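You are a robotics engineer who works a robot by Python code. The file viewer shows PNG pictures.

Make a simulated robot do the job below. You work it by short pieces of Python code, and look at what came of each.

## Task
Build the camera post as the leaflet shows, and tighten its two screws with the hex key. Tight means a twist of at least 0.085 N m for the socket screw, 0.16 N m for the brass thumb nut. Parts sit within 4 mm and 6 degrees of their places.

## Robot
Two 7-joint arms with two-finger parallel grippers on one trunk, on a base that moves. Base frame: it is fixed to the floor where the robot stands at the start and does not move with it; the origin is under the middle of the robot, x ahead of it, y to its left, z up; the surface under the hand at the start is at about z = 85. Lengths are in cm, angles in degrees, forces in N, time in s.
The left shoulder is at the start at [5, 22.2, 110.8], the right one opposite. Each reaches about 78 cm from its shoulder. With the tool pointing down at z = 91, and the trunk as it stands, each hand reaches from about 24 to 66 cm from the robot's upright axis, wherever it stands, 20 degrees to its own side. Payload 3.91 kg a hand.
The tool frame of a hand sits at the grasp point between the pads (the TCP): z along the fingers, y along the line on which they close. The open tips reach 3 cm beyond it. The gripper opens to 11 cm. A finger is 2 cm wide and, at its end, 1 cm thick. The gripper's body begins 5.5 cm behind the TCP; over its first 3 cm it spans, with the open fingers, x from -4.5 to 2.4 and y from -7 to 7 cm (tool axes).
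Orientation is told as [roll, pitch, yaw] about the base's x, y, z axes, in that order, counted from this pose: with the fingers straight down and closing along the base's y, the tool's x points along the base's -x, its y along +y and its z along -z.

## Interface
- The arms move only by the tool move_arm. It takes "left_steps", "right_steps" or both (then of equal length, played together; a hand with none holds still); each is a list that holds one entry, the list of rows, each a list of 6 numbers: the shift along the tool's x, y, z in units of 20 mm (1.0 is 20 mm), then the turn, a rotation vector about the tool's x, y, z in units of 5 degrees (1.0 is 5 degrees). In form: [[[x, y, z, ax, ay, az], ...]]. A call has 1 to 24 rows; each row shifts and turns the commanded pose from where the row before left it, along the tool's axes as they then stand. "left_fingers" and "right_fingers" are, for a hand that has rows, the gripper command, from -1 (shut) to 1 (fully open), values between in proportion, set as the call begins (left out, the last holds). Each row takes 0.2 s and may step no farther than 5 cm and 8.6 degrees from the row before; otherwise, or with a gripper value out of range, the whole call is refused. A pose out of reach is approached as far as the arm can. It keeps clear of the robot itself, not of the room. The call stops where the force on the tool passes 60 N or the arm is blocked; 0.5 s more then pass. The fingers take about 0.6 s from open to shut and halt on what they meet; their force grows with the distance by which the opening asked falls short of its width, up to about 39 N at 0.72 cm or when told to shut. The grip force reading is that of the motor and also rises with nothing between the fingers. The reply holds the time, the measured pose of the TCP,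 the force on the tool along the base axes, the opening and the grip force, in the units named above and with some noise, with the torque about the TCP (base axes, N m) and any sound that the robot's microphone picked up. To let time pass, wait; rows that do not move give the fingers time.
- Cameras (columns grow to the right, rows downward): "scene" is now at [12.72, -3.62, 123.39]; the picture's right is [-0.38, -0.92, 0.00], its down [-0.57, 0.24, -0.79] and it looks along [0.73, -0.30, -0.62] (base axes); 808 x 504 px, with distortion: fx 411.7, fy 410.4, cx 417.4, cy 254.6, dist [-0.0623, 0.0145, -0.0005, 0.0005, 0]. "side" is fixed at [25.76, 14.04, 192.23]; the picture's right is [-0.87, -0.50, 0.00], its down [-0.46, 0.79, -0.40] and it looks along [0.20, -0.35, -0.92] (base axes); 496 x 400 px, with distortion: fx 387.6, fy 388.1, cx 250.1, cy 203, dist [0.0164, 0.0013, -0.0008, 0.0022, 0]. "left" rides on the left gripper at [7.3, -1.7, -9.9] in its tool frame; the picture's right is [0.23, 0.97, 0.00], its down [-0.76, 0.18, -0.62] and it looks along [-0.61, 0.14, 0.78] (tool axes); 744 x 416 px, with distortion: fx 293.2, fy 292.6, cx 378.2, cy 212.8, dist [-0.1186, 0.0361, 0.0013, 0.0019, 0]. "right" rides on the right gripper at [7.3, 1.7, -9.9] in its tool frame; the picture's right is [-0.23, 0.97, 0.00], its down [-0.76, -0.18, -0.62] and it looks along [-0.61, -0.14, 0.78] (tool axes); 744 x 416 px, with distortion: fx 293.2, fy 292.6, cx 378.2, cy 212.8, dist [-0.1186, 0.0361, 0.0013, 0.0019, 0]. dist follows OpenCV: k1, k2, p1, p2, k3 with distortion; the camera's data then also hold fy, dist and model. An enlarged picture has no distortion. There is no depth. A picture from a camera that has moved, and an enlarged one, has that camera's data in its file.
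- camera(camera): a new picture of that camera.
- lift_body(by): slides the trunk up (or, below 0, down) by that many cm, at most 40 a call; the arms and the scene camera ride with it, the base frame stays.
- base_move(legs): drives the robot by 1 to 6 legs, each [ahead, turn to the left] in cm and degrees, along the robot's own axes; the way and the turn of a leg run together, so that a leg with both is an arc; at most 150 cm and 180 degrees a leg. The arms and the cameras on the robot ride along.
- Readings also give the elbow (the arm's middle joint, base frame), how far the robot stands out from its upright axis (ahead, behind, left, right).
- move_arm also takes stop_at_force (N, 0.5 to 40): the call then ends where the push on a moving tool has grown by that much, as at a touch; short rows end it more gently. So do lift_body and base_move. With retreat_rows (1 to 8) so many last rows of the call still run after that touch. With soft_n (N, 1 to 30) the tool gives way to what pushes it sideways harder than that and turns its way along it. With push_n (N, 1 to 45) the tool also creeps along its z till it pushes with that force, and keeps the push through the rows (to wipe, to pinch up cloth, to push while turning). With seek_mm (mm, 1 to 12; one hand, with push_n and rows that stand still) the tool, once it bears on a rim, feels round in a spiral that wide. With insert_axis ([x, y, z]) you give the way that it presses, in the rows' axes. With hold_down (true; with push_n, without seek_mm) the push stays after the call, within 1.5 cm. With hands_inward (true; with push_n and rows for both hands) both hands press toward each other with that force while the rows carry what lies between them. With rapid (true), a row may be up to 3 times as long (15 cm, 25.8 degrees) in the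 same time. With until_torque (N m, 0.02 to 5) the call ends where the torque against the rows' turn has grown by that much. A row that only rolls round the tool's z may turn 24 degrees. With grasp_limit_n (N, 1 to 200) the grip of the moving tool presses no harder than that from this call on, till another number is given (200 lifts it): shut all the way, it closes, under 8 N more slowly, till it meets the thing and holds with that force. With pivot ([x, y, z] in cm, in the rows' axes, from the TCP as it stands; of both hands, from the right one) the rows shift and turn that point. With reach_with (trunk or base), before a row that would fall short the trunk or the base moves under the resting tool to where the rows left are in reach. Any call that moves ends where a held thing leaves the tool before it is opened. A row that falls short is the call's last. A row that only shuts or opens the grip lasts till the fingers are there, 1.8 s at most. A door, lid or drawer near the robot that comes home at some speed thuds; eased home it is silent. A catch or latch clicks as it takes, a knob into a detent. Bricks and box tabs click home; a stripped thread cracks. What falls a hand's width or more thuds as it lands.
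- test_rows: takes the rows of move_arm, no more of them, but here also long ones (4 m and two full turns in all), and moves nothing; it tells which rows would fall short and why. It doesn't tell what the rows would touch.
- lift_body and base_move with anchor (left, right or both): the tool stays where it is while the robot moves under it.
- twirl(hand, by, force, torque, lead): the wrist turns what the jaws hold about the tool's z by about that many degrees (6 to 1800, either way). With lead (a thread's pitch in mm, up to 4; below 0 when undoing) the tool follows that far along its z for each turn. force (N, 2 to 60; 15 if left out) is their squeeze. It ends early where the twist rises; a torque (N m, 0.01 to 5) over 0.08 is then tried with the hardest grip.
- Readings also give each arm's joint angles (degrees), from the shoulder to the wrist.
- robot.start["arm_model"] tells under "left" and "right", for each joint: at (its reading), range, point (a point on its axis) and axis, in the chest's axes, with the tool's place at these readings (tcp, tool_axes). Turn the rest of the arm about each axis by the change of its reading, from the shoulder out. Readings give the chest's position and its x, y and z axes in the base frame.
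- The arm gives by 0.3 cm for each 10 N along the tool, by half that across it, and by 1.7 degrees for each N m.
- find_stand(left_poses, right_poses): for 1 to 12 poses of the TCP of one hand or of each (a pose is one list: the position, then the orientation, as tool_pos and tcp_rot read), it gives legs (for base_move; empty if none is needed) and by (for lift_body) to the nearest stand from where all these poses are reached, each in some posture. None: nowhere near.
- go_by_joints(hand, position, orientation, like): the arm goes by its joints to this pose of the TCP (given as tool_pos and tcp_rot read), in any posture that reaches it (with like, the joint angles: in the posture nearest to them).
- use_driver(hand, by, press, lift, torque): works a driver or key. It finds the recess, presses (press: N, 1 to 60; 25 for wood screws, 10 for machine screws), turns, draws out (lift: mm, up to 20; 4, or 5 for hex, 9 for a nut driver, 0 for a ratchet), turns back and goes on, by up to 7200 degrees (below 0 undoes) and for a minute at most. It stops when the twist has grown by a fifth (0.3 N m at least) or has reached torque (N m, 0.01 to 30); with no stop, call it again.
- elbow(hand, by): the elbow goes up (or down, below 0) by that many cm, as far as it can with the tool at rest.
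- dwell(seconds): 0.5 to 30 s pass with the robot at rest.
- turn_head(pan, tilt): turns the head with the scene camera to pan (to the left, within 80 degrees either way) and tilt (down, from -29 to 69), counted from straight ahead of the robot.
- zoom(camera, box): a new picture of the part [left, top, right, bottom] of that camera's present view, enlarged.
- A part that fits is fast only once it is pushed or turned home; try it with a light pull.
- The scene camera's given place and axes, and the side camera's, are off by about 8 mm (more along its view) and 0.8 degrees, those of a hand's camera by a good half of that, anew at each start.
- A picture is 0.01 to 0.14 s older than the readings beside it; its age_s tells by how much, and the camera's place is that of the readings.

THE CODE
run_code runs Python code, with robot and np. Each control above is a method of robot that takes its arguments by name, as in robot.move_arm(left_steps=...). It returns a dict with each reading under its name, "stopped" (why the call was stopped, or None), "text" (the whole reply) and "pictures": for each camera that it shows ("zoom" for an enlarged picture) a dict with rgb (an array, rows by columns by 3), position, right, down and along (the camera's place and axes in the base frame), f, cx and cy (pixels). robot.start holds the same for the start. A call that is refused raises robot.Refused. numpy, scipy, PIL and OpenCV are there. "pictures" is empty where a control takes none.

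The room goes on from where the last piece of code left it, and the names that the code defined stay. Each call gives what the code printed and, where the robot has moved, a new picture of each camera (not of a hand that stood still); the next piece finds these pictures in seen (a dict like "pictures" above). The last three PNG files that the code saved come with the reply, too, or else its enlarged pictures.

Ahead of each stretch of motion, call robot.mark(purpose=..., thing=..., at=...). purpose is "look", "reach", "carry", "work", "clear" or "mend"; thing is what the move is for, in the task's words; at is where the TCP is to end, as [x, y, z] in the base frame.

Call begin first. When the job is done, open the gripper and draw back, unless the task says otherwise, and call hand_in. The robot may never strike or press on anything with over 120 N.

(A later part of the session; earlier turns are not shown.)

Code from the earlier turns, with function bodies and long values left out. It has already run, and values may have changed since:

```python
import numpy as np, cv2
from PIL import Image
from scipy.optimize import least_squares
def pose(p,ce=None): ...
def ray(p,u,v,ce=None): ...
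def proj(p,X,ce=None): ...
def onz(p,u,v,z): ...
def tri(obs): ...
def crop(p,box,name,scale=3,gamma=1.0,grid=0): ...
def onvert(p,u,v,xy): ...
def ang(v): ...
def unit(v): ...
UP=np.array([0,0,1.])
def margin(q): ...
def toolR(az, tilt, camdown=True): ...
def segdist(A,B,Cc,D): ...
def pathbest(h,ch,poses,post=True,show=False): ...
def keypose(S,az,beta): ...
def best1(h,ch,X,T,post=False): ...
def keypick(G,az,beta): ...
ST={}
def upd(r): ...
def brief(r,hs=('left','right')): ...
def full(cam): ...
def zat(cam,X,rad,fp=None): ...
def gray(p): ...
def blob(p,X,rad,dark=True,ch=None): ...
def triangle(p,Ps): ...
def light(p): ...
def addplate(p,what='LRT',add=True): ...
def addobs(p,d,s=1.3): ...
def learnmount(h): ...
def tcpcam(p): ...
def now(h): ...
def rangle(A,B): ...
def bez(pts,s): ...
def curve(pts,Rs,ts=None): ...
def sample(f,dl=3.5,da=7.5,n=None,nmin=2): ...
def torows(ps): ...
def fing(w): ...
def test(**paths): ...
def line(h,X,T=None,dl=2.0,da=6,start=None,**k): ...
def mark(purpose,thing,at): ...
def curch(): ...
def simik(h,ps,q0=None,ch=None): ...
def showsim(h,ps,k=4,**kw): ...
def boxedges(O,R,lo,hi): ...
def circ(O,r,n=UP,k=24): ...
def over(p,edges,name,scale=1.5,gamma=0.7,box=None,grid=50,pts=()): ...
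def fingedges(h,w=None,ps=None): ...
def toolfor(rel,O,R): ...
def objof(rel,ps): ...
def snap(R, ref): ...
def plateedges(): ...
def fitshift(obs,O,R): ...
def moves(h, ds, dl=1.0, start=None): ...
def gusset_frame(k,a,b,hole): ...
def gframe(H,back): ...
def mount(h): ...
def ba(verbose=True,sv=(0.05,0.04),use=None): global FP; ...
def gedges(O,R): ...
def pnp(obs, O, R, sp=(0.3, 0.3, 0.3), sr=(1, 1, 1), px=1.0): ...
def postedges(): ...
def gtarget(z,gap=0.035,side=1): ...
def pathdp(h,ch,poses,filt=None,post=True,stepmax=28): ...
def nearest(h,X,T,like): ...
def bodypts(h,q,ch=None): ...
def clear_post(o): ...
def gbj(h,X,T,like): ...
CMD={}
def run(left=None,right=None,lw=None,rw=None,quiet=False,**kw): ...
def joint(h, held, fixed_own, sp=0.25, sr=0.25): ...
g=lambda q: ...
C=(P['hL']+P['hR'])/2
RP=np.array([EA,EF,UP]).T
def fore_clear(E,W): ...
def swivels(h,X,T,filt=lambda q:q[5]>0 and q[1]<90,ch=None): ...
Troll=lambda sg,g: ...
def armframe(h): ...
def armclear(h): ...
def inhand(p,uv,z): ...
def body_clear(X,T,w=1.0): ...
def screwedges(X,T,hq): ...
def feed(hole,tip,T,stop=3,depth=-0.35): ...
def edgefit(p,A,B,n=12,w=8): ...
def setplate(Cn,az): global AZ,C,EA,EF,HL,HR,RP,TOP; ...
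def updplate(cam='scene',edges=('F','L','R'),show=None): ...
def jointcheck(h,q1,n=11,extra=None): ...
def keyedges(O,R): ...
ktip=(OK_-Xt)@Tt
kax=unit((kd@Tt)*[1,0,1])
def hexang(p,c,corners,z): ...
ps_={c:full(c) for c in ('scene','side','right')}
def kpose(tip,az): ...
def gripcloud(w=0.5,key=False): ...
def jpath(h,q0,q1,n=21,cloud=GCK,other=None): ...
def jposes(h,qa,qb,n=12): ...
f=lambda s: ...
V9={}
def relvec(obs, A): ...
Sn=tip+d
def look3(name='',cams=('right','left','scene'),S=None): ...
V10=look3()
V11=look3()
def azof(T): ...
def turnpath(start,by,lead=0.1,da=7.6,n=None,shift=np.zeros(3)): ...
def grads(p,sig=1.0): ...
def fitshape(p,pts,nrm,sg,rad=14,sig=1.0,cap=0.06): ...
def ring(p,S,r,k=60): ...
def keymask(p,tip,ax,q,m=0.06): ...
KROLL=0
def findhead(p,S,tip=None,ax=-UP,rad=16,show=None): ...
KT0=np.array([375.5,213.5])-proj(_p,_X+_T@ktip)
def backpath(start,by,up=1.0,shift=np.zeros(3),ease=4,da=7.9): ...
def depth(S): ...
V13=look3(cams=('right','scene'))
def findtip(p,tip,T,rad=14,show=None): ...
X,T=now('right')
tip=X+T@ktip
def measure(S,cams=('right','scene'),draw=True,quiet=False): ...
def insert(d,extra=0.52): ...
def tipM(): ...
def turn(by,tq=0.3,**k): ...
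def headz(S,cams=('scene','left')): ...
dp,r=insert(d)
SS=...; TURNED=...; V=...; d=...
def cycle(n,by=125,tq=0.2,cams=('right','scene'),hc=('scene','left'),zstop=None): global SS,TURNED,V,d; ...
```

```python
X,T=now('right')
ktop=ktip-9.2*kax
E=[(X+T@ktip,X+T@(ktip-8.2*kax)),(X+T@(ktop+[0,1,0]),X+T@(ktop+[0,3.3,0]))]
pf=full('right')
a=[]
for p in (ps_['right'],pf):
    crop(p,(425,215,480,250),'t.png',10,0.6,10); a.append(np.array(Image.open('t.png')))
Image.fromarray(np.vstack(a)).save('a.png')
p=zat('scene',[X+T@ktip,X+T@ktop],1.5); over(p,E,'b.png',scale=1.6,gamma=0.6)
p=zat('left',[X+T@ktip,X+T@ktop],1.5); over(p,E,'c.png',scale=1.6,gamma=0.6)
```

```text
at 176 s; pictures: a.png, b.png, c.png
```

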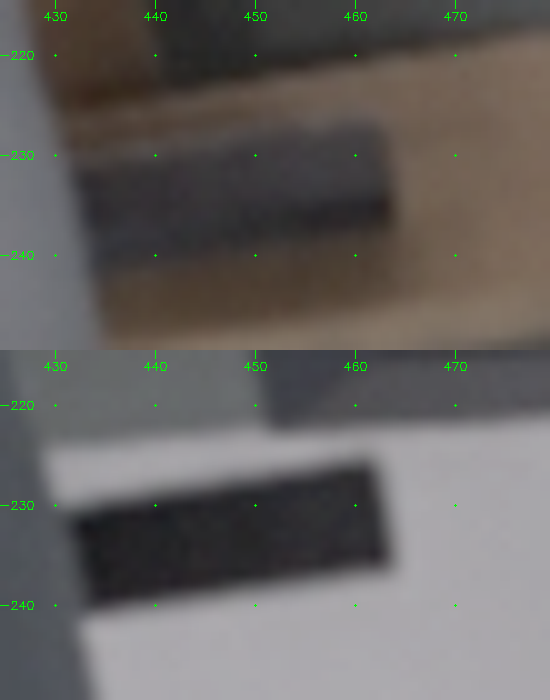

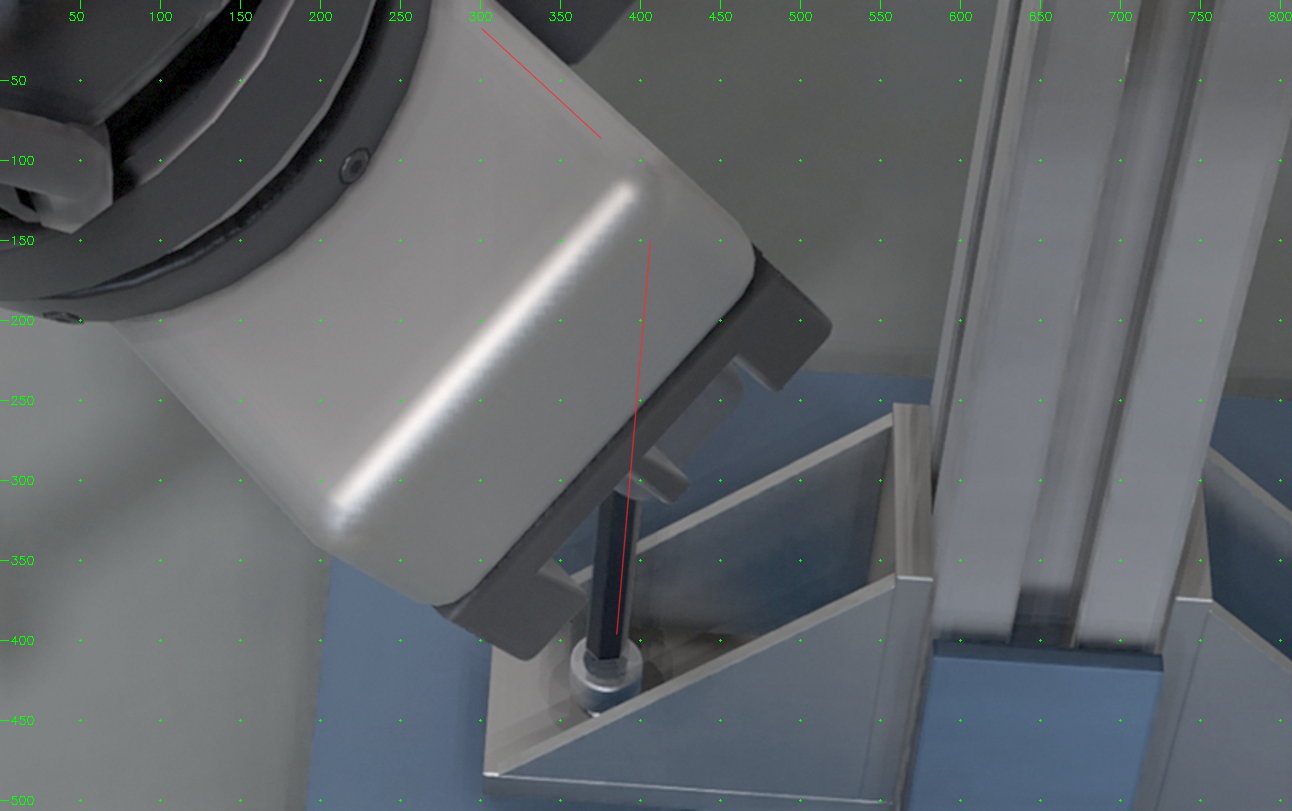

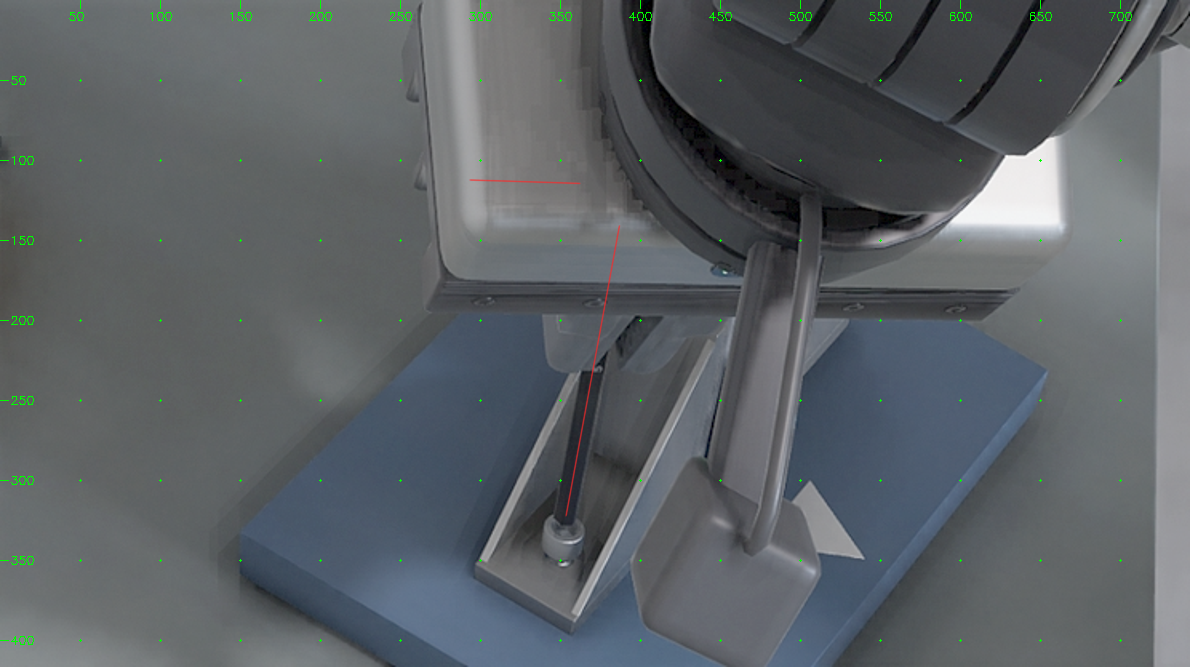

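```python
ktip0=ktip.copy()
def trackkey():
    global ktip
    X,T=now('right'); tip=X+T@ktip; p=zat('right',[tip],0.8); ut,st=findtip(p,tip,T,rad=8); slip=ut-proj(p,tip)-KT0-[0,2.0]
    if st>0.55:
        J=np.array([(proj(p,tip+0.1*T[:,i])-proj(p,tip))/0.1 for i in(0,1)]).T; e=np.linalg.solve(J,slip); ktip=ktip+np.r_[e,0]
_measure=measure
def measure(S,cams=('right','scene'),**k):
    trackkey(); d,V=_measure(S,cams,**k); print('    key creep',np.round(ktip-ktip0,2)); return d,V
_insert=insert
def insert(d,extra=0.46): return _insert(d,extra)
d,V=measure(SS)
cycle(5)
```

```text
socket-tip [-0.    0.05 -0.26] res 0.4 ['slip [ 0.4 -0.3]', 'right 0.68/0.72', 'scene 0.90/0.89']
    key creep [0.04 0.   0.  ]
  insert: depth 0.35 lat 0.01 score 0.86 F [0.8 0.5 1.9] stop None
  turn to -41.7 F [2.5 0.6 2.4] M at tip [-0.07  0.03  0.02] open 0.44 stop None t 181.6
  head [ 39.19 -34.25  87.89] turned 760
  socket-tip [ 0.06 -0.19 -0.4 ] res 0.2 ['slip [-0.4  0.1]', 'right 0.72/0.78', 'scene 0.91/0.98']
    key creep [0.06 0.   0.  ]
  insert: depth 0.36 lat 0.02 score 0.85 F [-1.1  0.2  2.9] stop None
  turn to -41.0 F [1.1 1.2 1.4] M at tip [-0.01  0.04 -0.  ] open 0.44 stop None t 191.3
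  head [ 39.21 -34.26  87.83] turned 880
  socket-tip [ 0.08  0.22 -0.38] res 1.2 ['slip [0.2 0.1]', 'right 0.64/0.65', 'scene 0.71/0.82']
    key creep [ 0.06 -0.    0.  ]
  insert: depth 0.35 lat -0.01 score 0.85 F [ 0.6 -0.2  3.8] stop None
  turn to -41.1 F [ 2.1 -0.5  1. ] M at tip [ 0.02  0.01 -0.02] open 0.44 stop None t 200.9
  head [ 39.2  -34.24  87.84] turned 1000
  socket-tip [ 0.08 -0.04 -0.43] res 0.6 ['slip [0.2 0.1]', 'right 0.70/0.68', 'scene 0.88/0.88']
    key creep [ 0.08 -0.    0.  ]
  insert: depth 0.37 lat 0.01 score 0.84 F [-1.4 -0.8  3.3] stop None
  turn to -40.8 F [0.4 1.8 2.9] M at tip [0.03 0.03 0.03] open 0.44 stop None t 210.6
  head [ 39.2  -34.25  87.78] turned 1120
  socket-tip [ 0.14  0.08 -0.37] res 0.7 ['slip [-0.  -0.1]', 'right 0.70/0.62', 'scene 0.78/0.81']
    key creep [ 0.09 -0.    0.  ]
  insert: depth 0.36 lat 0.02 score 0.84 F [-0.8 -0.   1.2] stop None
  turn to -41.0 F [-0.   2.2  5.6] M at tip [-0.04  0.   -0.01] open 0.44 stop None t 220.3
  head [ 39.14 -34.16  87.79] turned 1240
  socket-tip [ 0.03  0.03 -0.44] res 0.4 ['slip [ 0.2 -0.1]', 'right 0.68/0.66', 'scene 0.81/0.80']
    key creep [ 0.1 -0.   0. ]
  elbow [ 24.92 -42.41 126.49] forearm axis to post 11.5
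at 225 s; pictures: scene, side, m.png
```

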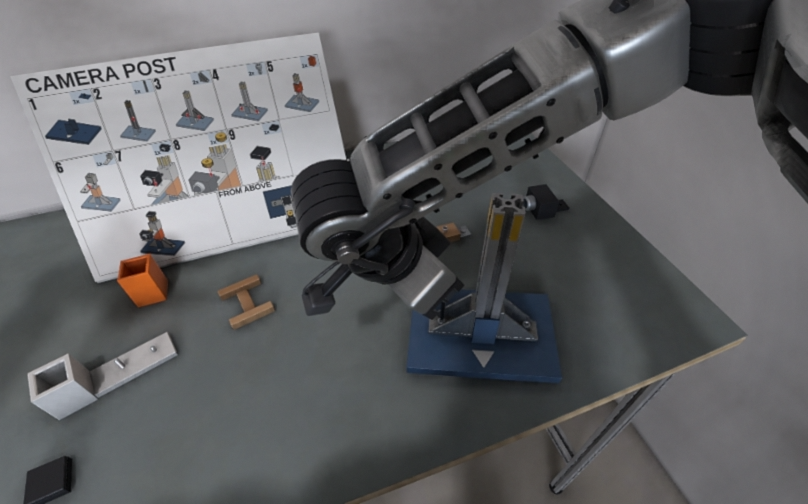

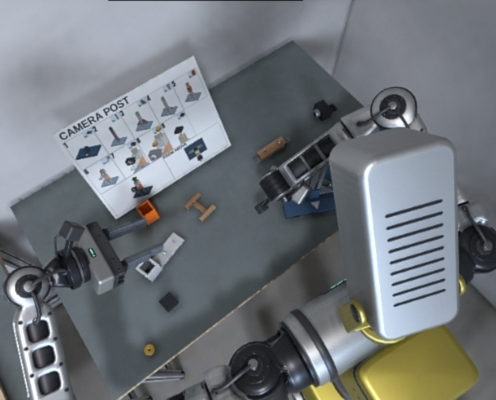

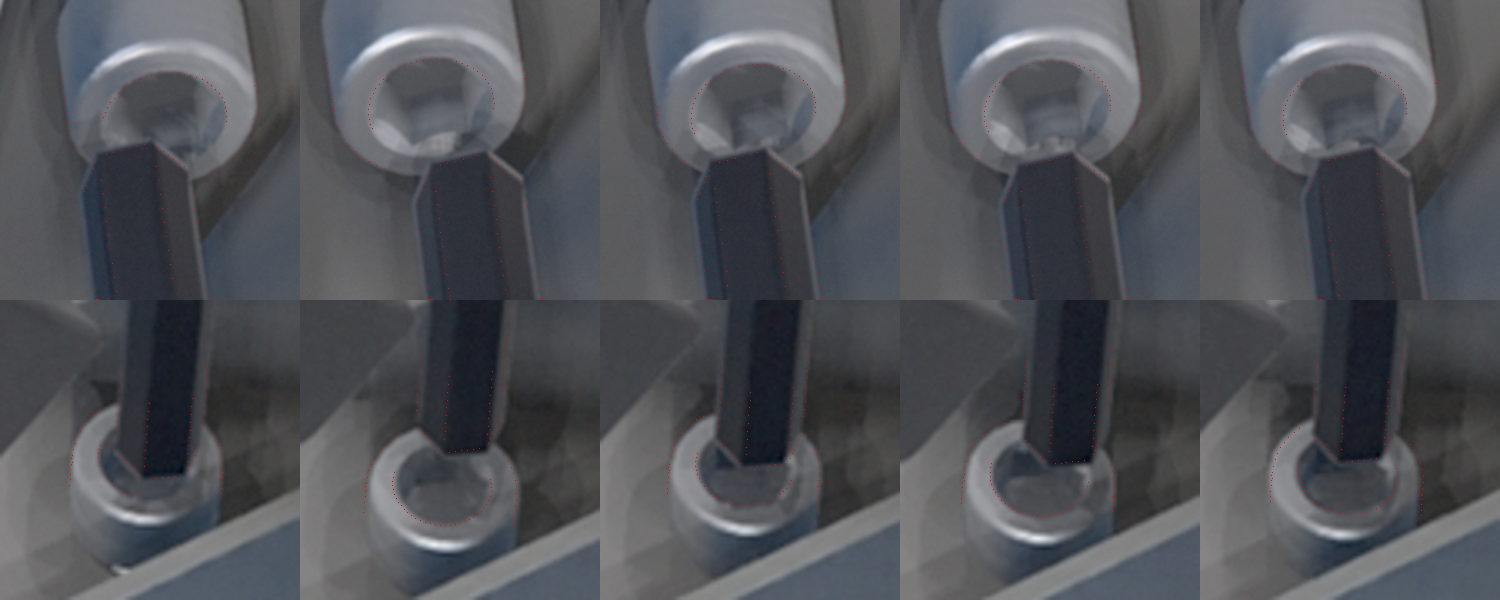

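```python
cycle(3,tq=0.16)
X,T=now('right'); tip=X+T@ktip
p=zat('left',[tip],0.8); u,v=np.round(proj(p,SS)).astype(int); crop(p,(u-40,v-25,u+40,v+55),'a.png',10,0.6,10)
p=zat('right',[SS],0.8); over(p,circ(np.r_[SS[:2],86.95],0.5)+circ(SS,0.5),'b.png',scale=1.6,gamma=0.6)
```

```text
insert: depth 0.36 lat 0.03 score 0.84 F [-0.6 -0.5  2.9] stop None
  turn to -40.6 F [-0.   2.7  3.4] M at tip [-0.01 -0.04 -0.04] open 0.44 stop None t 229.7
  head [ 39.13 -34.14  87.88] turned 1360
  socket-tip [ 0.08  0.04 -0.37] res 3.6 ['slip [-0.  -0.1]', 'right 0.72/0.57', 'scene 0.89/0.88']
    key creep [ 0.11 -0.    0.  ]
measure not ok
  elbow [ 24.82 -42.55 126.03] forearm axis to post 11.2
at 234 s; pictures: scene, side, m.png, a.png, b.png
```

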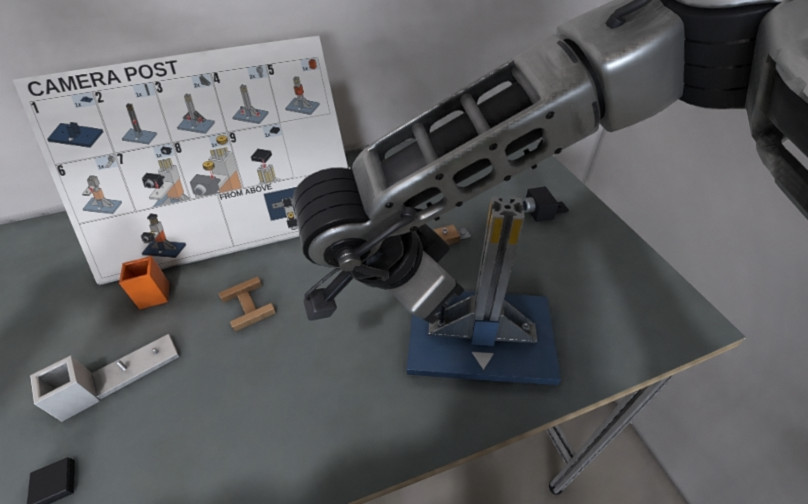

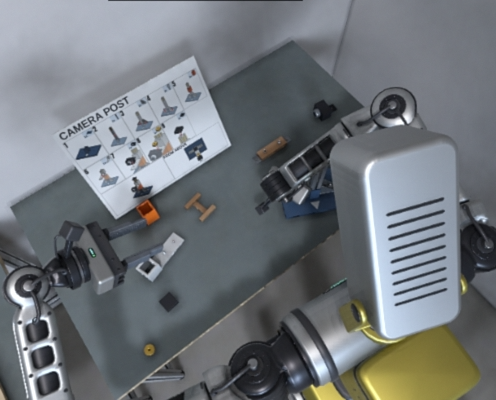

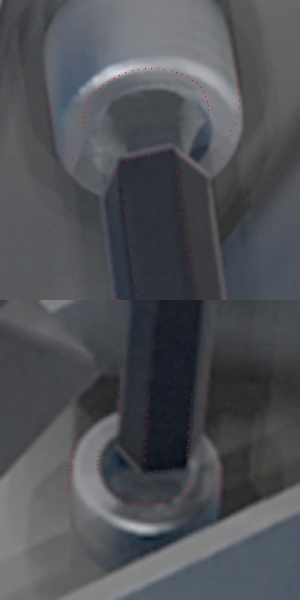

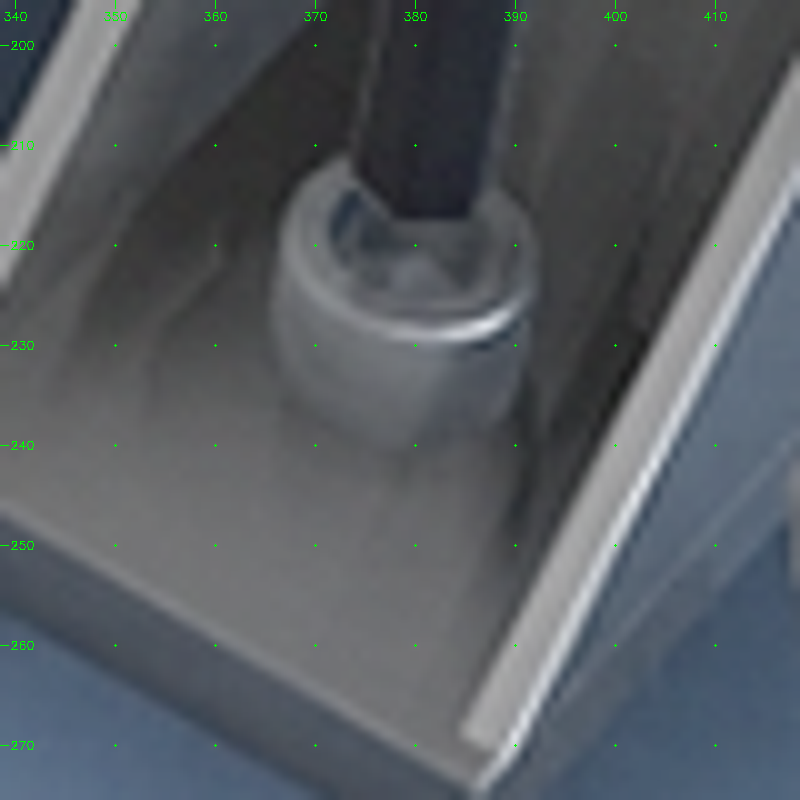

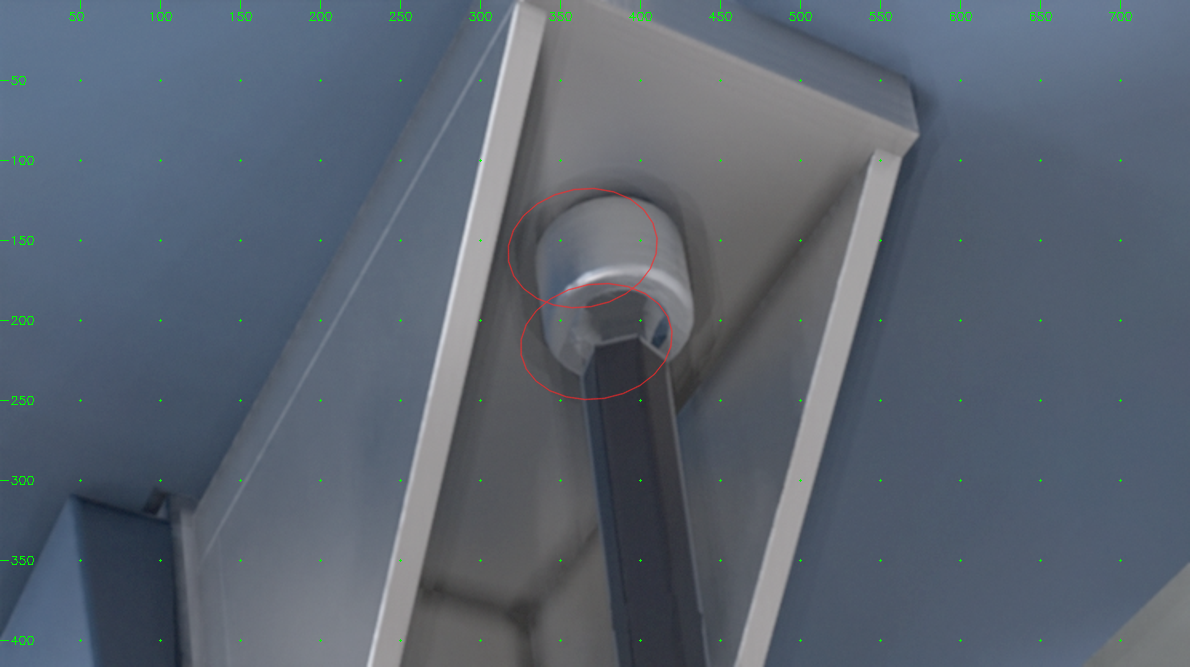

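```python
def findhead(p,S,tip=None,ax=-UP,rad=16,show=None):
    c=proj(p,S); o,R=pose(p); k=p['f']/((S-o)@R[:,2]); ca=np.arctan2(*(o-S)[1::-1]); off=np.zeros(2)
    q1,n1,t=ring(p,S,0.325); q2,n2,t=ring(p,S-0.045*UP,0.495); far=np.cos(t-ca)<0.2; near=np.cos(t-ca)>-0.25
    q4,n4,t=ring(p,S,0.455); q5,n5,t=ring(p,S-0.05*UP,0.5); nr=np.cos(t-ca)>0.7
    e=np.array([-np.sin(ca),np.cos(ca),0]); q3=[];n3=[]
    for s in(-1,1):
        w=S+s*0.5*e-np.linspace(.1,.4,8)[:,None]*UP; uv=proj(p,w); d=unit(uv[-1]-uv[0]); nn=np.array([d[1],-d[0]]); nn*=np.sign(nn@(uv[0]-c)); q3.append(uv); n3.append(np.tile(nn,(8,1)))
    q=np.vstack([q1[near],q2[far],q4[nr],q5[nr]]+q3); n=np.vstack([n1[near],n2[far],n4[nr],n5[nr]]+n3); sg=np.r_[np.ones(near.sum()),-np.ones(far.sum()),np.ones(nr.sum()),-np.ones(nr.sum()),np.zeros(16)]
    for it in range(2):
        m=np.ones(len(q),bool) if tip is None else keymask(p,tip,ax,q+off)
        o_,s=fitshape(p,q[m]+off,n[m],sg[m],rad if it==0 else 4,sig=max(0.7,k/80),cap=0.06); off=off+o_
    if show is not None: show.append(q[m]+off)
    return c+off,s
for V_,nm in((V9,'V9'),(V10,'V10'),(V11,'V11'),(V13,'V13')):
    X,T=tcpcam(V_['right']); tip=X+T@ktip0
    for c in V_: print(nm,c,'head',findhead(V_[c],Sn-0.1*UP,tip,T@kax,rad=26))
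print('manual V9: right (347.3,178.3); left (375.5,230.5); scene (411.2,272.2); V10 (377.5,168.5); (376,229); (398.8,266); V13 (368.5,187),(402,266)')
d,V=measure(SS); Image.fromarray(V['img']).resize((500,1000),Image.BICUBIC).save('m.png')
print(ST['chest position'],ST['trunk travel left (down, up)'])
updplate()
p=V['scene']; print(onvert(p,*V['obs'][1][2],HL)-C[2]*UP, onvert(V9['scene'],411.2,272.2,HL)-C[2]*UP)
over(p,circ(HL+0.5*UP,0.5)+circ(HL+1.1*UP,0.5),'a.png',scale=3,gamma=0.6,box=(280,180,600,400),grid=20)
over(V9['scene'],circ(HL+0.5*UP,0.5)+circ(HL+1.1*UP,0.5),'b.png',scale=3,gamma=0.6,box=(280,180,600,400),grid=20)
```

```text
V9 right head (array([347.74, 179.94]), np.float64(0.7037244757621383))
V9 left head (array([375.26, 230.5 ]), np.float64(0.8710203191374631))
V9 scene head (array([411.31, 271.77]), np.float64(0.8455607956806311))
V10 right head (array([378.11, 170.84]), np.float64(0.7471931062355148))
V10 left head (array([376.49, 229.77]), np.float64(0.8437456588771195))
V10 scene head (array([398.67, 265.37]), np.float64(0.8399234245773013))
V11 right head (array([379.03, 244.89]), np.float64(0.9054417878432867))
V11 left head (array([375.01, 205.77]), np.float64(0.9621942512307906))
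V11 scene head (array([407.52, 240.29]), np.float64(0.9276944700031605))
V13 right head (array([368.56, 189.05]), np.float64(0.7966055395952112))
V13 scene head (array([401.75, 265.33]), np.float64(0.9242588779270995))
manual V9: right (347.3,178.3); left (375.5,230.5); scene (411.2,272.2); V10 (377.5,168.5); (376,229); (398.8,266); V13 (368.5,187),(402,266)
  socket-tip [ 0.08  0.05 -0.23] res 0.4 ['slip [-0.  -0.1]', 'right 0.72/0.78', 'scene 0.89/0.85']
    key creep [ 0.11 -0.    0.  ]
[8.87, -2.39, 121.87] [-45.8, 2.4]
plate shift [-0.01 -0.01 -0.15] tri res [ 0.11 -0.22  0.1  -0.05  0.    0.  ] edge med 0.7304991770960887
[ 39.19 -34.21   1.25] [ 39.18 -34.22   1.6 ]
at 234 s; pictures: m.png, a.png, b.png
```

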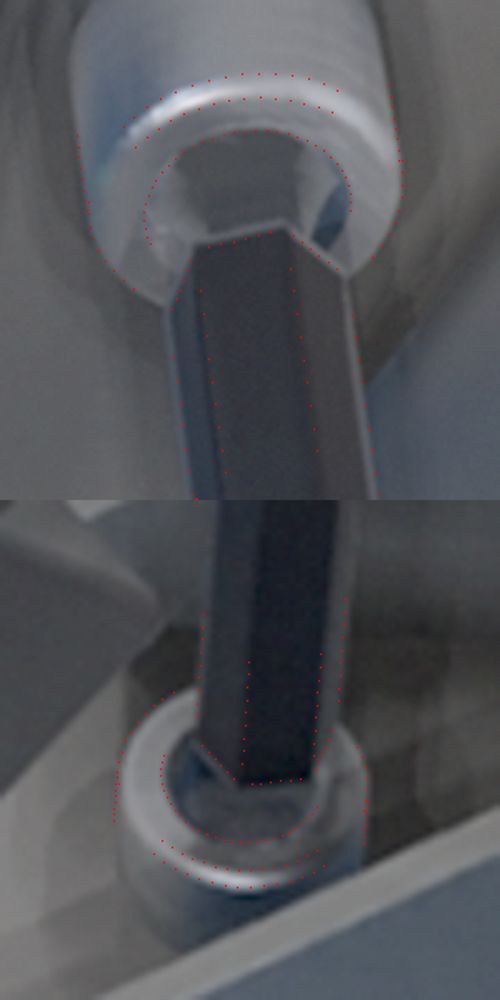

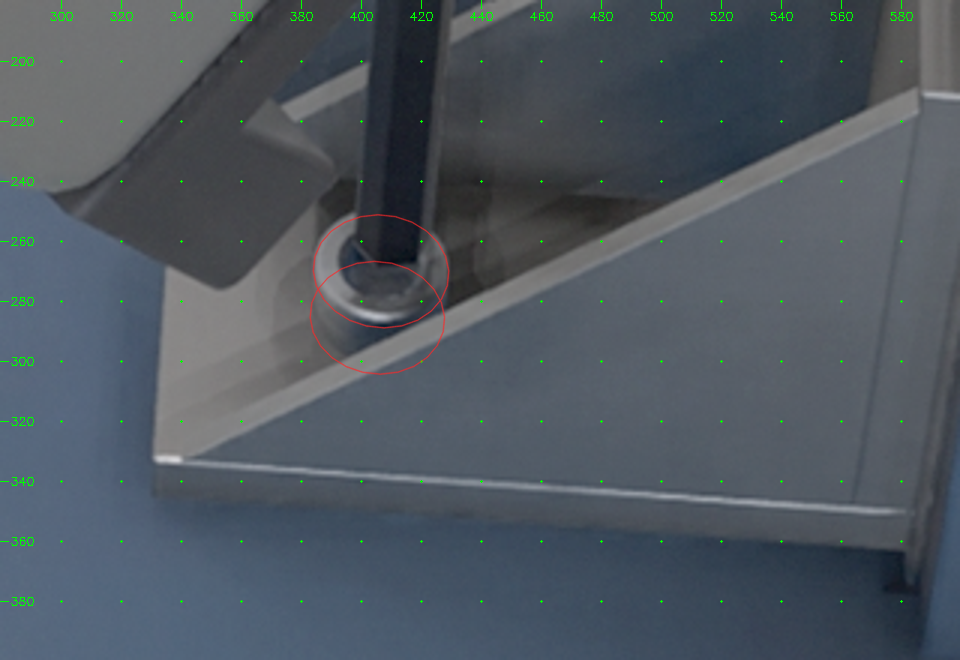

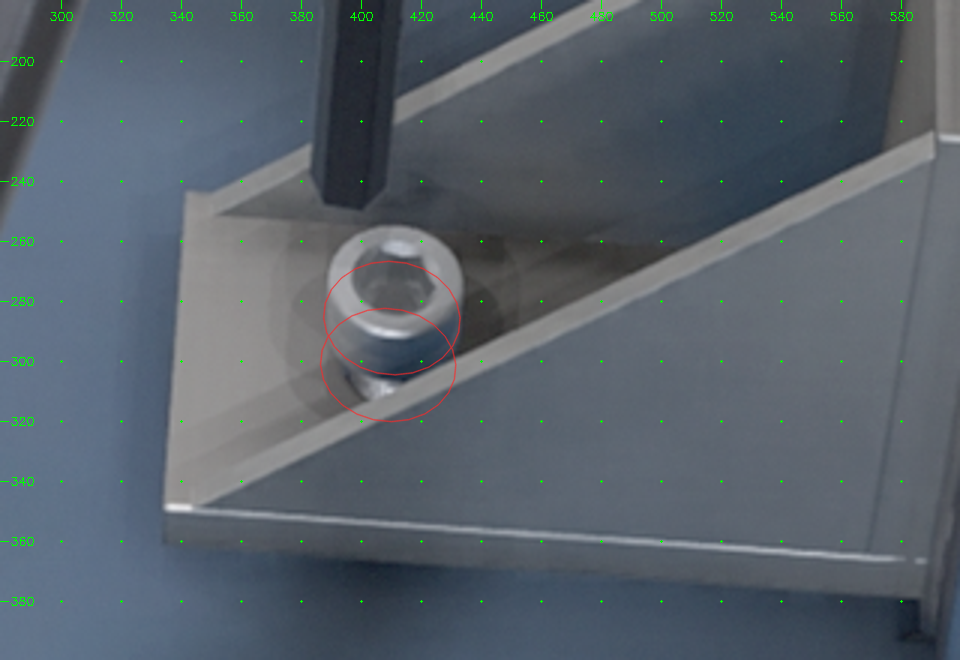

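```python
def headh(V,Hx): 
    i=[o[0]['cam'] for o in V['obs']].index('scene'); return onvert(V['scene'],*V['obs'][i][2],Hx)[2]-C[2]
def cycle(n,Hx,by=125,tq=0.2,da=7.9,cams=('right','scene'),net=120):
    global d,V,SS,TURNED
    ims=[]
    for i in range(n):
        if not V['ok']: print('measure not ok'); break
        dp,r=insert(d)
        if dp<0.26: print('not in'); break
        r=turn(-by,tq=tq,da=da)
        if r['stopped']: break
        if np.linalg.norm(np.array(ST['right_wrist_force'])[:2])>5 or abs(tipM()[2])>0.075: print('load'); break
        TURNED+=net; SS=SS-net/3600*UP
        r=run(right=backpath(CMD['right'],by,up=0.87),quiet=True)
        if r['stopped']: break
        d,V=measure(SS,cams); ims.append(V['img']); print('  turned',TURNED,'head %.2f'%headh(V,Hx))
    if ims: Image.fromarray(np.hstack(ims[-5:])).save('m.png')
    armclear('right')
SS=HL+1.25*UP
cycle(4,HL,tq=0.13,da=5.6)
```

```text
insert: depth 0.31 lat 0.02 score 0.86 F [-0.2  1.5 -0.3] stop None
  turn to -40.7 F [-2.2  0.9  0.1] M at tip [ 0.03 -0.03 -0.01] open 0.44 stop None t 240.7
  socket-tip [-0.18  0.04 -0.45] res 1.3 ['slip [-0.  -0.1]', 'right 0.68/0.76', 'scene 0.84/0.83']
    key creep [ 0.12 -0.    0.  ]
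  turned 1480 head 1.18
  insert: depth 0.34 lat -0.01 score 0.88 F [-0.2  0.1  1.4] stop None
  turn to -40.1 F [-0.3  1.1 -0.5] M at tip [ 0.02 -0.04  0.04] open 0.44 stop None t 251.5
  socket-tip [-0.04 -0.01 -0.44] res 0.7 ['slip [-0.  -0.1]', 'right 0.70/0.79', 'scene 0.86/0.85']
    key creep [ 0.13 -0.    0.  ]
  turned 1600 head 1.16
  insert: depth 0.36 lat 0.01 score 0.88 F [-0.4  0.2  4.1] stop None
  turn to -39.6 F [-2.5 -1.1 -0.1] M at tip [ 0.03 -0.04 -0.03] open 0.44 stop None t 262.4
  socket-tip [-0.15 -0.09 -0.4 ] res 0.9 ['slip [0.2 0.1]', 'right 0.70/0.78', 'scene 0.82/0.82']
    key creep [ 0.14 -0.    0.  ]
  turned 1720 head 1.12
  insert: depth 0.35 lat 0.02 score 0.83 F [-0.1  1.1  0.5] stop None
  turn to -40.9 F [-1.4 -0.7 -0.1] M at tip [ 0.04 -0.08  0.03] open 0.43 stop None t 275.1
  socket-tip [ 0.03  0.04 -0.42] res 2.1 ['slip [ 0.4 -0.1]', 'right 0.55/0.74', 'scene 0.68/0.81']
    key creep [ 0.08 -0.05  0.  ]
  turned 1840 head 1.11
  elbow [ 24.67 -43.   125.  ] forearm axis to post 10.9
at 279 s; pictures: scene, side, m.png
```

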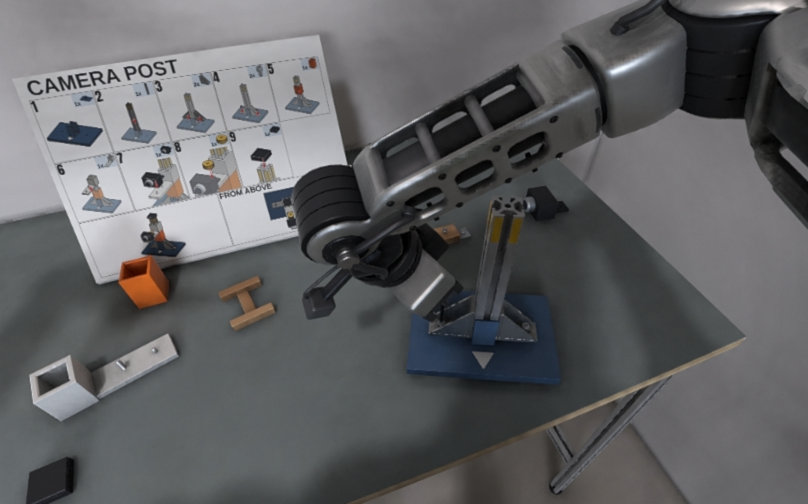

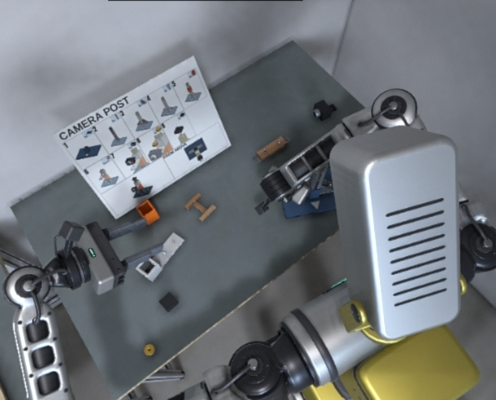

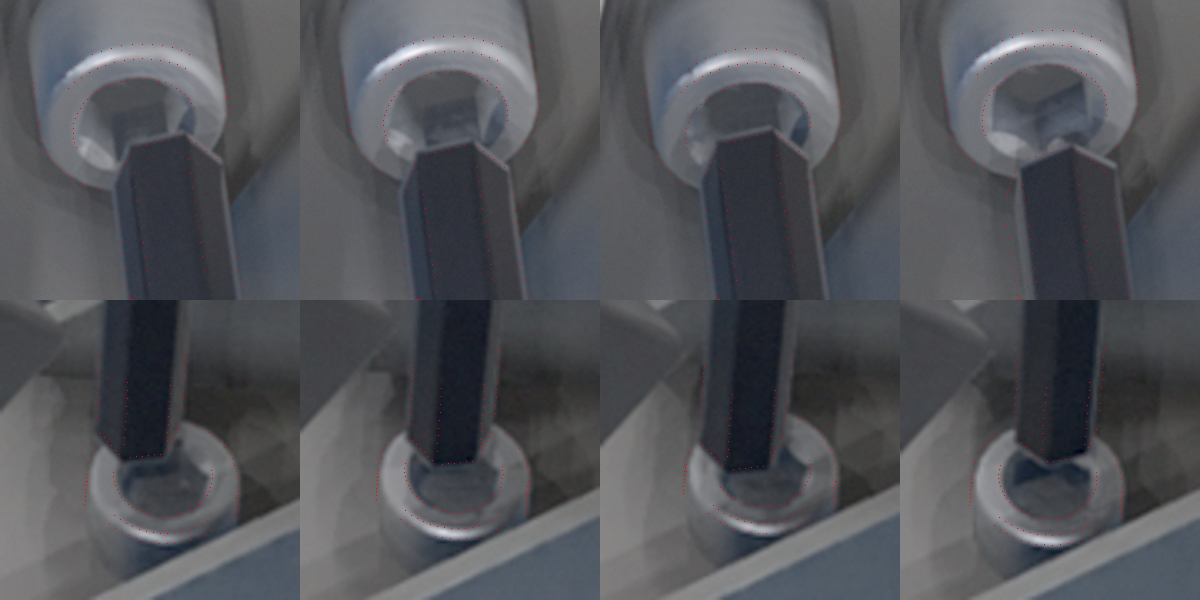

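```python
V14=look3(cams=('right','scene'))
X,T=now('right'); pf=full('right'); crop(pf,(300,60,520,290),'a.png',4,0.6,20)
print(ST['text'])
```

```text
time: 279.3
left_tool_pos: [54.78, 5.12, 124.24]
left_tcp_rot: [-0.1, 65.1, 65.2]
left_wrist_force: [1.1, 0.2, 0.0]
left_ft_torque: [0.01, -0.03, 0.0]
left_opening: 5.0
left_grasp_force: 0.0
left_joint angles: [67.1, 89.5, -46.8, 103.2, -26.1, 81.0, -63.2]
left_elbow: [41.69, 38.63, 122.28]
right_tool_pos: [39.34, -32.66, 96.29]
right_tcp_rot: [0.4, -32.6, -96.3]
right_wrist_force: [-0.4, 0.1, -0.8]
right_ft_torque: [-0.02, 0.0, 0.03]
right_opening: 0.43
right_grasp_force: 39.2
right_joint angles: [98.4, 12.3, -117.3, 102.8, -101.5, 93.0, -23.7]
right_elbow: [24.2, -43.12, 125.04]
right joints allow a turn about the tool's z of: [200.0, -150.0]
trunk travel left (down, up): [-45.8, 2.4]
robot x, y, heading: [8.74, -2.51, -30.7]
stands out: [46.3, 29.3, 57.3, 32.9]
chest position: [8.94, -2.42, 121.6]
chest axes: [[0.8592, -0.5117, 0.0], [0.5117, 0.8592, 0.0], [0.0, 0.0, 1.0]]
head pan, tilt: [-13.0, 45.7]
at 279 s; pictures: right.png, scene.png, a.png
```

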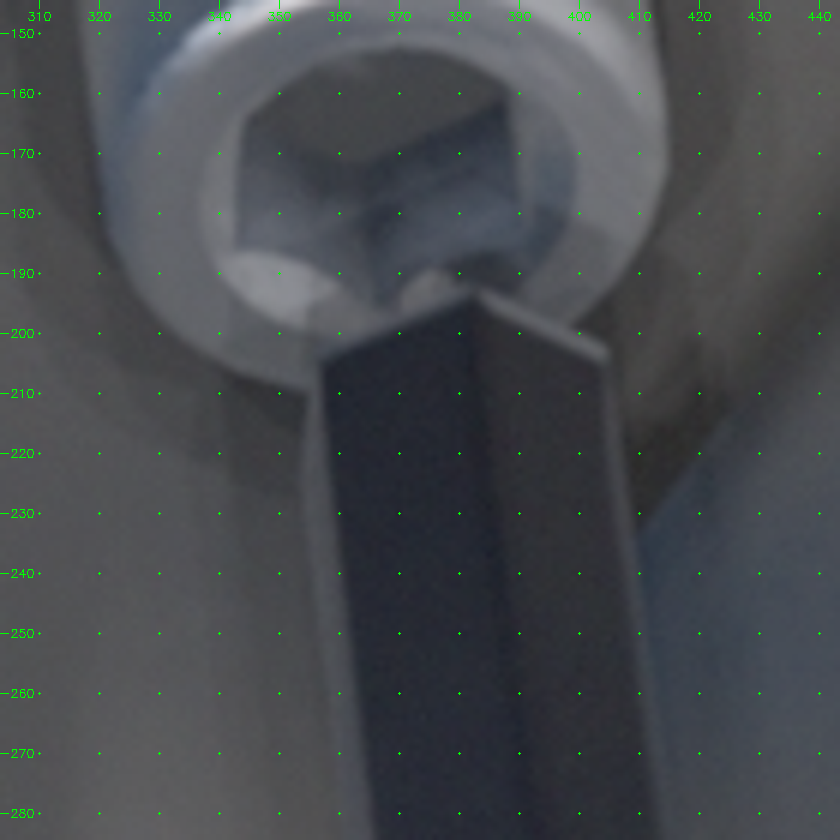

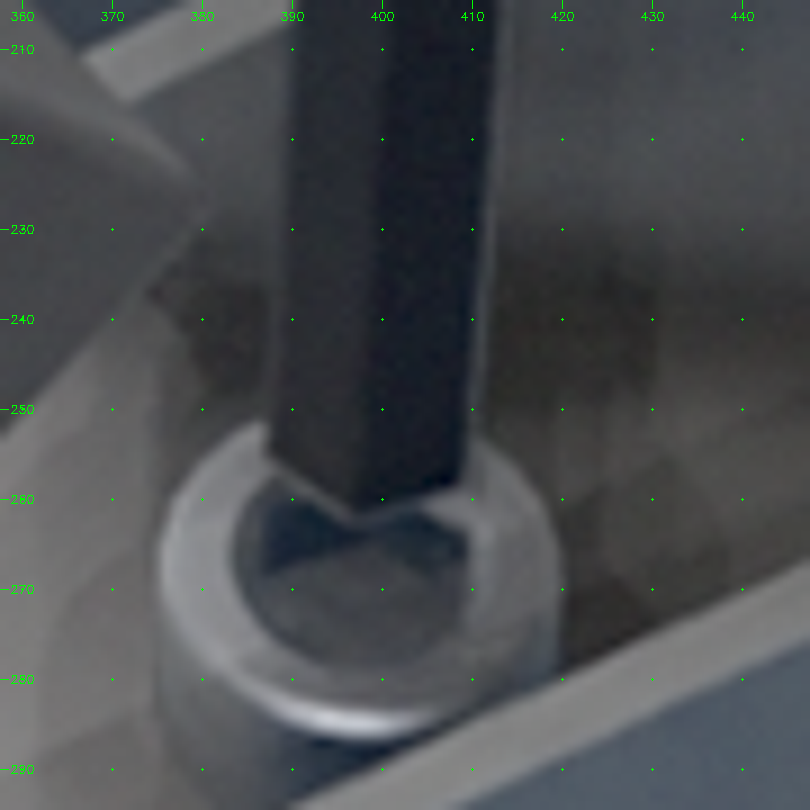

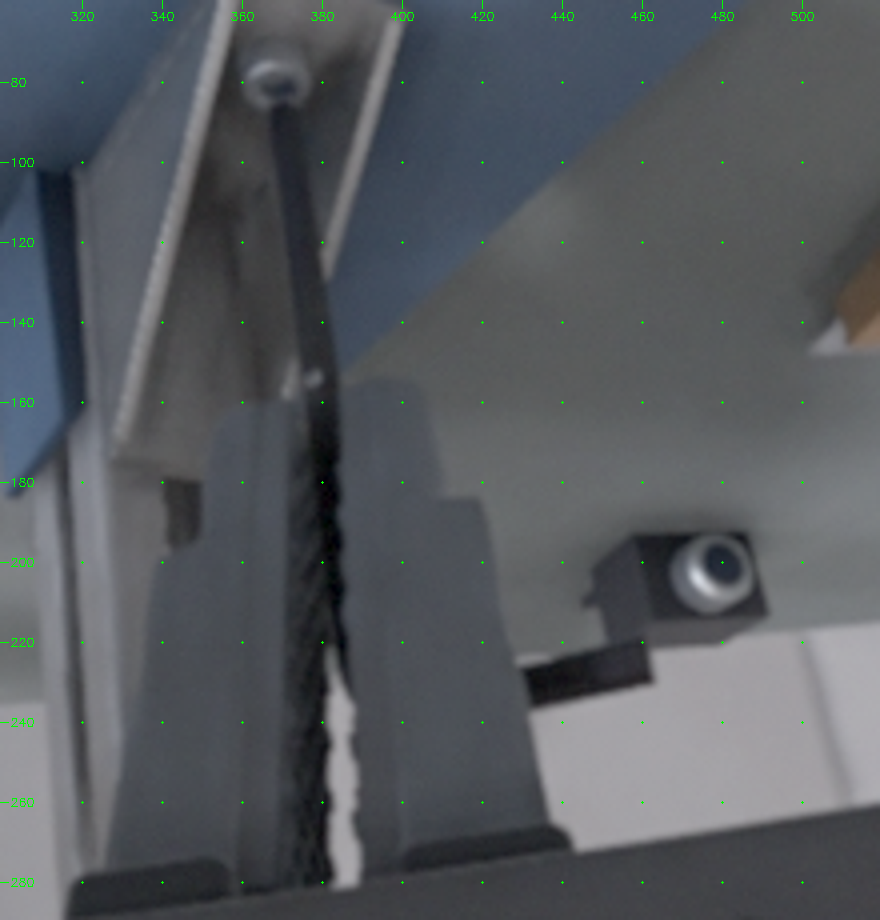

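```python
X,T=now('right'); tip=X+T@ktip; print('az',azof(T))
p=V14['right']; uh,s=findhead(p,SS,tip,T@kax,rad=26); print(uh)
print('socket',hexang(p,uh-[0,1],[(344,164),(388,160),(342.5,186.5),(390.5,184)],tip[2]-0.42))
for k in range(-40,21,5):
    KROLL=k; print(k,np.round(findtip(p,tip,T,rad=10)[1],2),np.round(findtip(V14['scene'],tip,T)[1],2),np.round(findtip(p,tip,T,rad=10)[0]-proj(p,tip),1),end=' | ')
print()
P3=[onz(p,*q,tip[2]) for q in [(356,204),(382,192.5),(405.5,203)]]; print('key edges',ang(P3[1]-P3[0])%60,ang(P3[2]-P3[1])%60,[np.linalg.norm(P3[i+1]-P3[i]) for i in(0,1)])
p=V14['scene']; P3=[onz(p,*q,tip[2]) for q in [(387,255),(397.3,262),(408.7,259)]]; print('key edges',ang(P3[1]-P3[0])%60,ang(P3[2]-P3[1])%60)
print(ang(T[:,1])%60, ang(np.cross(T@kax,T[:,1]))-ang(T[:,1]))
updplate()
```

```text
az 84.33456363009135
[368.89 178.03]
[ 123.2   27.7 -178.8  -46.2] [ 3.2 27.7  1.2 13.8] [np.float64(0.32), np.float64(0.28), np.float64(0.29), np.float64(0.25)]
socket 9.513839392041913
-40 0.42 0.6 [ 9.  -9.8] | -35 0.43 0.61 [ 3.4 -0.2] | -30 0.51 0.66 [4.8 0.4] | -25 0.65 0.7 [5.8 0.8] | -20 0.68 0.74 [7.4 1.2] | -15 0.7 0.86 [6.4 0.4] | -10 0.52 0.8 [5.4 1.4] | -5 0.59 0.75 [ 1.6 -0.8] | 0 0.54 0.69 [ 1.  -0.6] | 5 0.43 0.64 [-0.6  0.2] | 10 0.41 0.58 [ 10.4 -10.6] | 15 0.44 0.58 [  9.8 -10.4] | 20 0.42 0.6 [ 9.  -9.8] | 
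key edges 6.794096247347751 6.739713798853643 [np.float64(0.2922560827970631), np.float64(0.29240558718878185)]
key edges 6.284996166427703 3.8277411117441886
53.8586165708295 -90.00304534200467
plate shift [-0.    0.01  0.04] tri res [ 0.35 -0.33  0.09 -0.12 -0.09  0.07] edge med 0.6484661850180938
at 279 s; pictures: 898_zoom.png, 900_zoom.png
```

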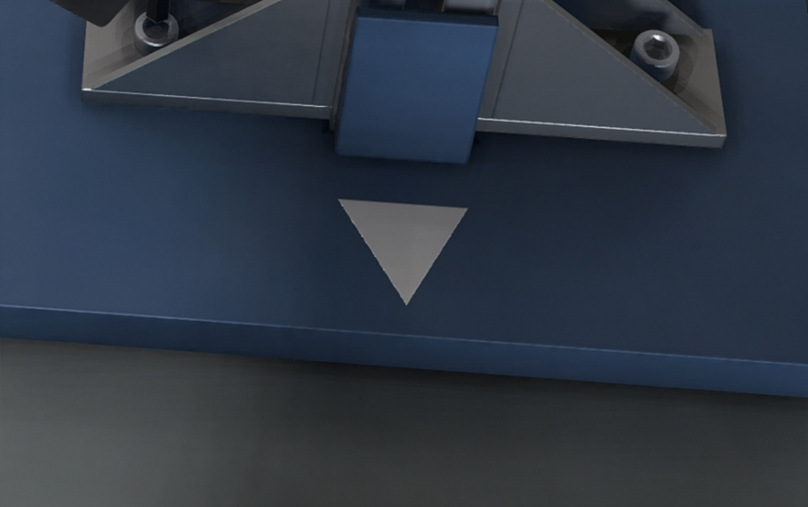

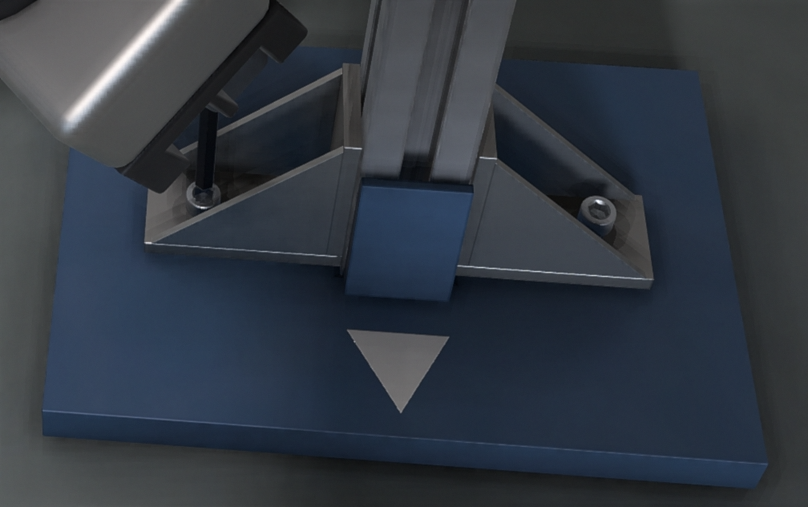

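```python
p=V14['right']; z=tip[2]-0.45
def edir(p,a,b,z): return round(ang(onz(p,*b,z)-onz(p,*a,z))%60,1)
print([edir(p,a,b,z) for a,b in [((344.3,164),(342.5,186.5)),((387.5,160),(390.5,184)),((366,172),(388,160)),((344,164),(362,172))]])
p=V14['scene']; print([edir(p,a,b,z) for a,b in [((386.5,268.5),(399,264.5)),((399,264.5),(409,269.5)),((409.7,264),(409,273.5))]])
KROLL=-13; ktip=ktip0+[0.14,0,0]
d,V=measure(SS); Image.fromarray(V['img']).resize((500,1000),Image.BICUBIC).save('m.png'); print(V['ok'])
```

```text
[np.float64(6.7), np.float64(17.3), np.float64(12.3), np.float64(7.1)]
[np.float64(7.2), np.float64(14.9), np.float64(10.4)]
  socket-tip [ 0.    0.08 -0.43] res 0.4 ['slip [0.2 0.1]', 'right 0.62/0.74', 'scene 0.84/0.82']
    key creep [0.05 0.   0.  ]
True
at 279 s; pictures: m.png
```

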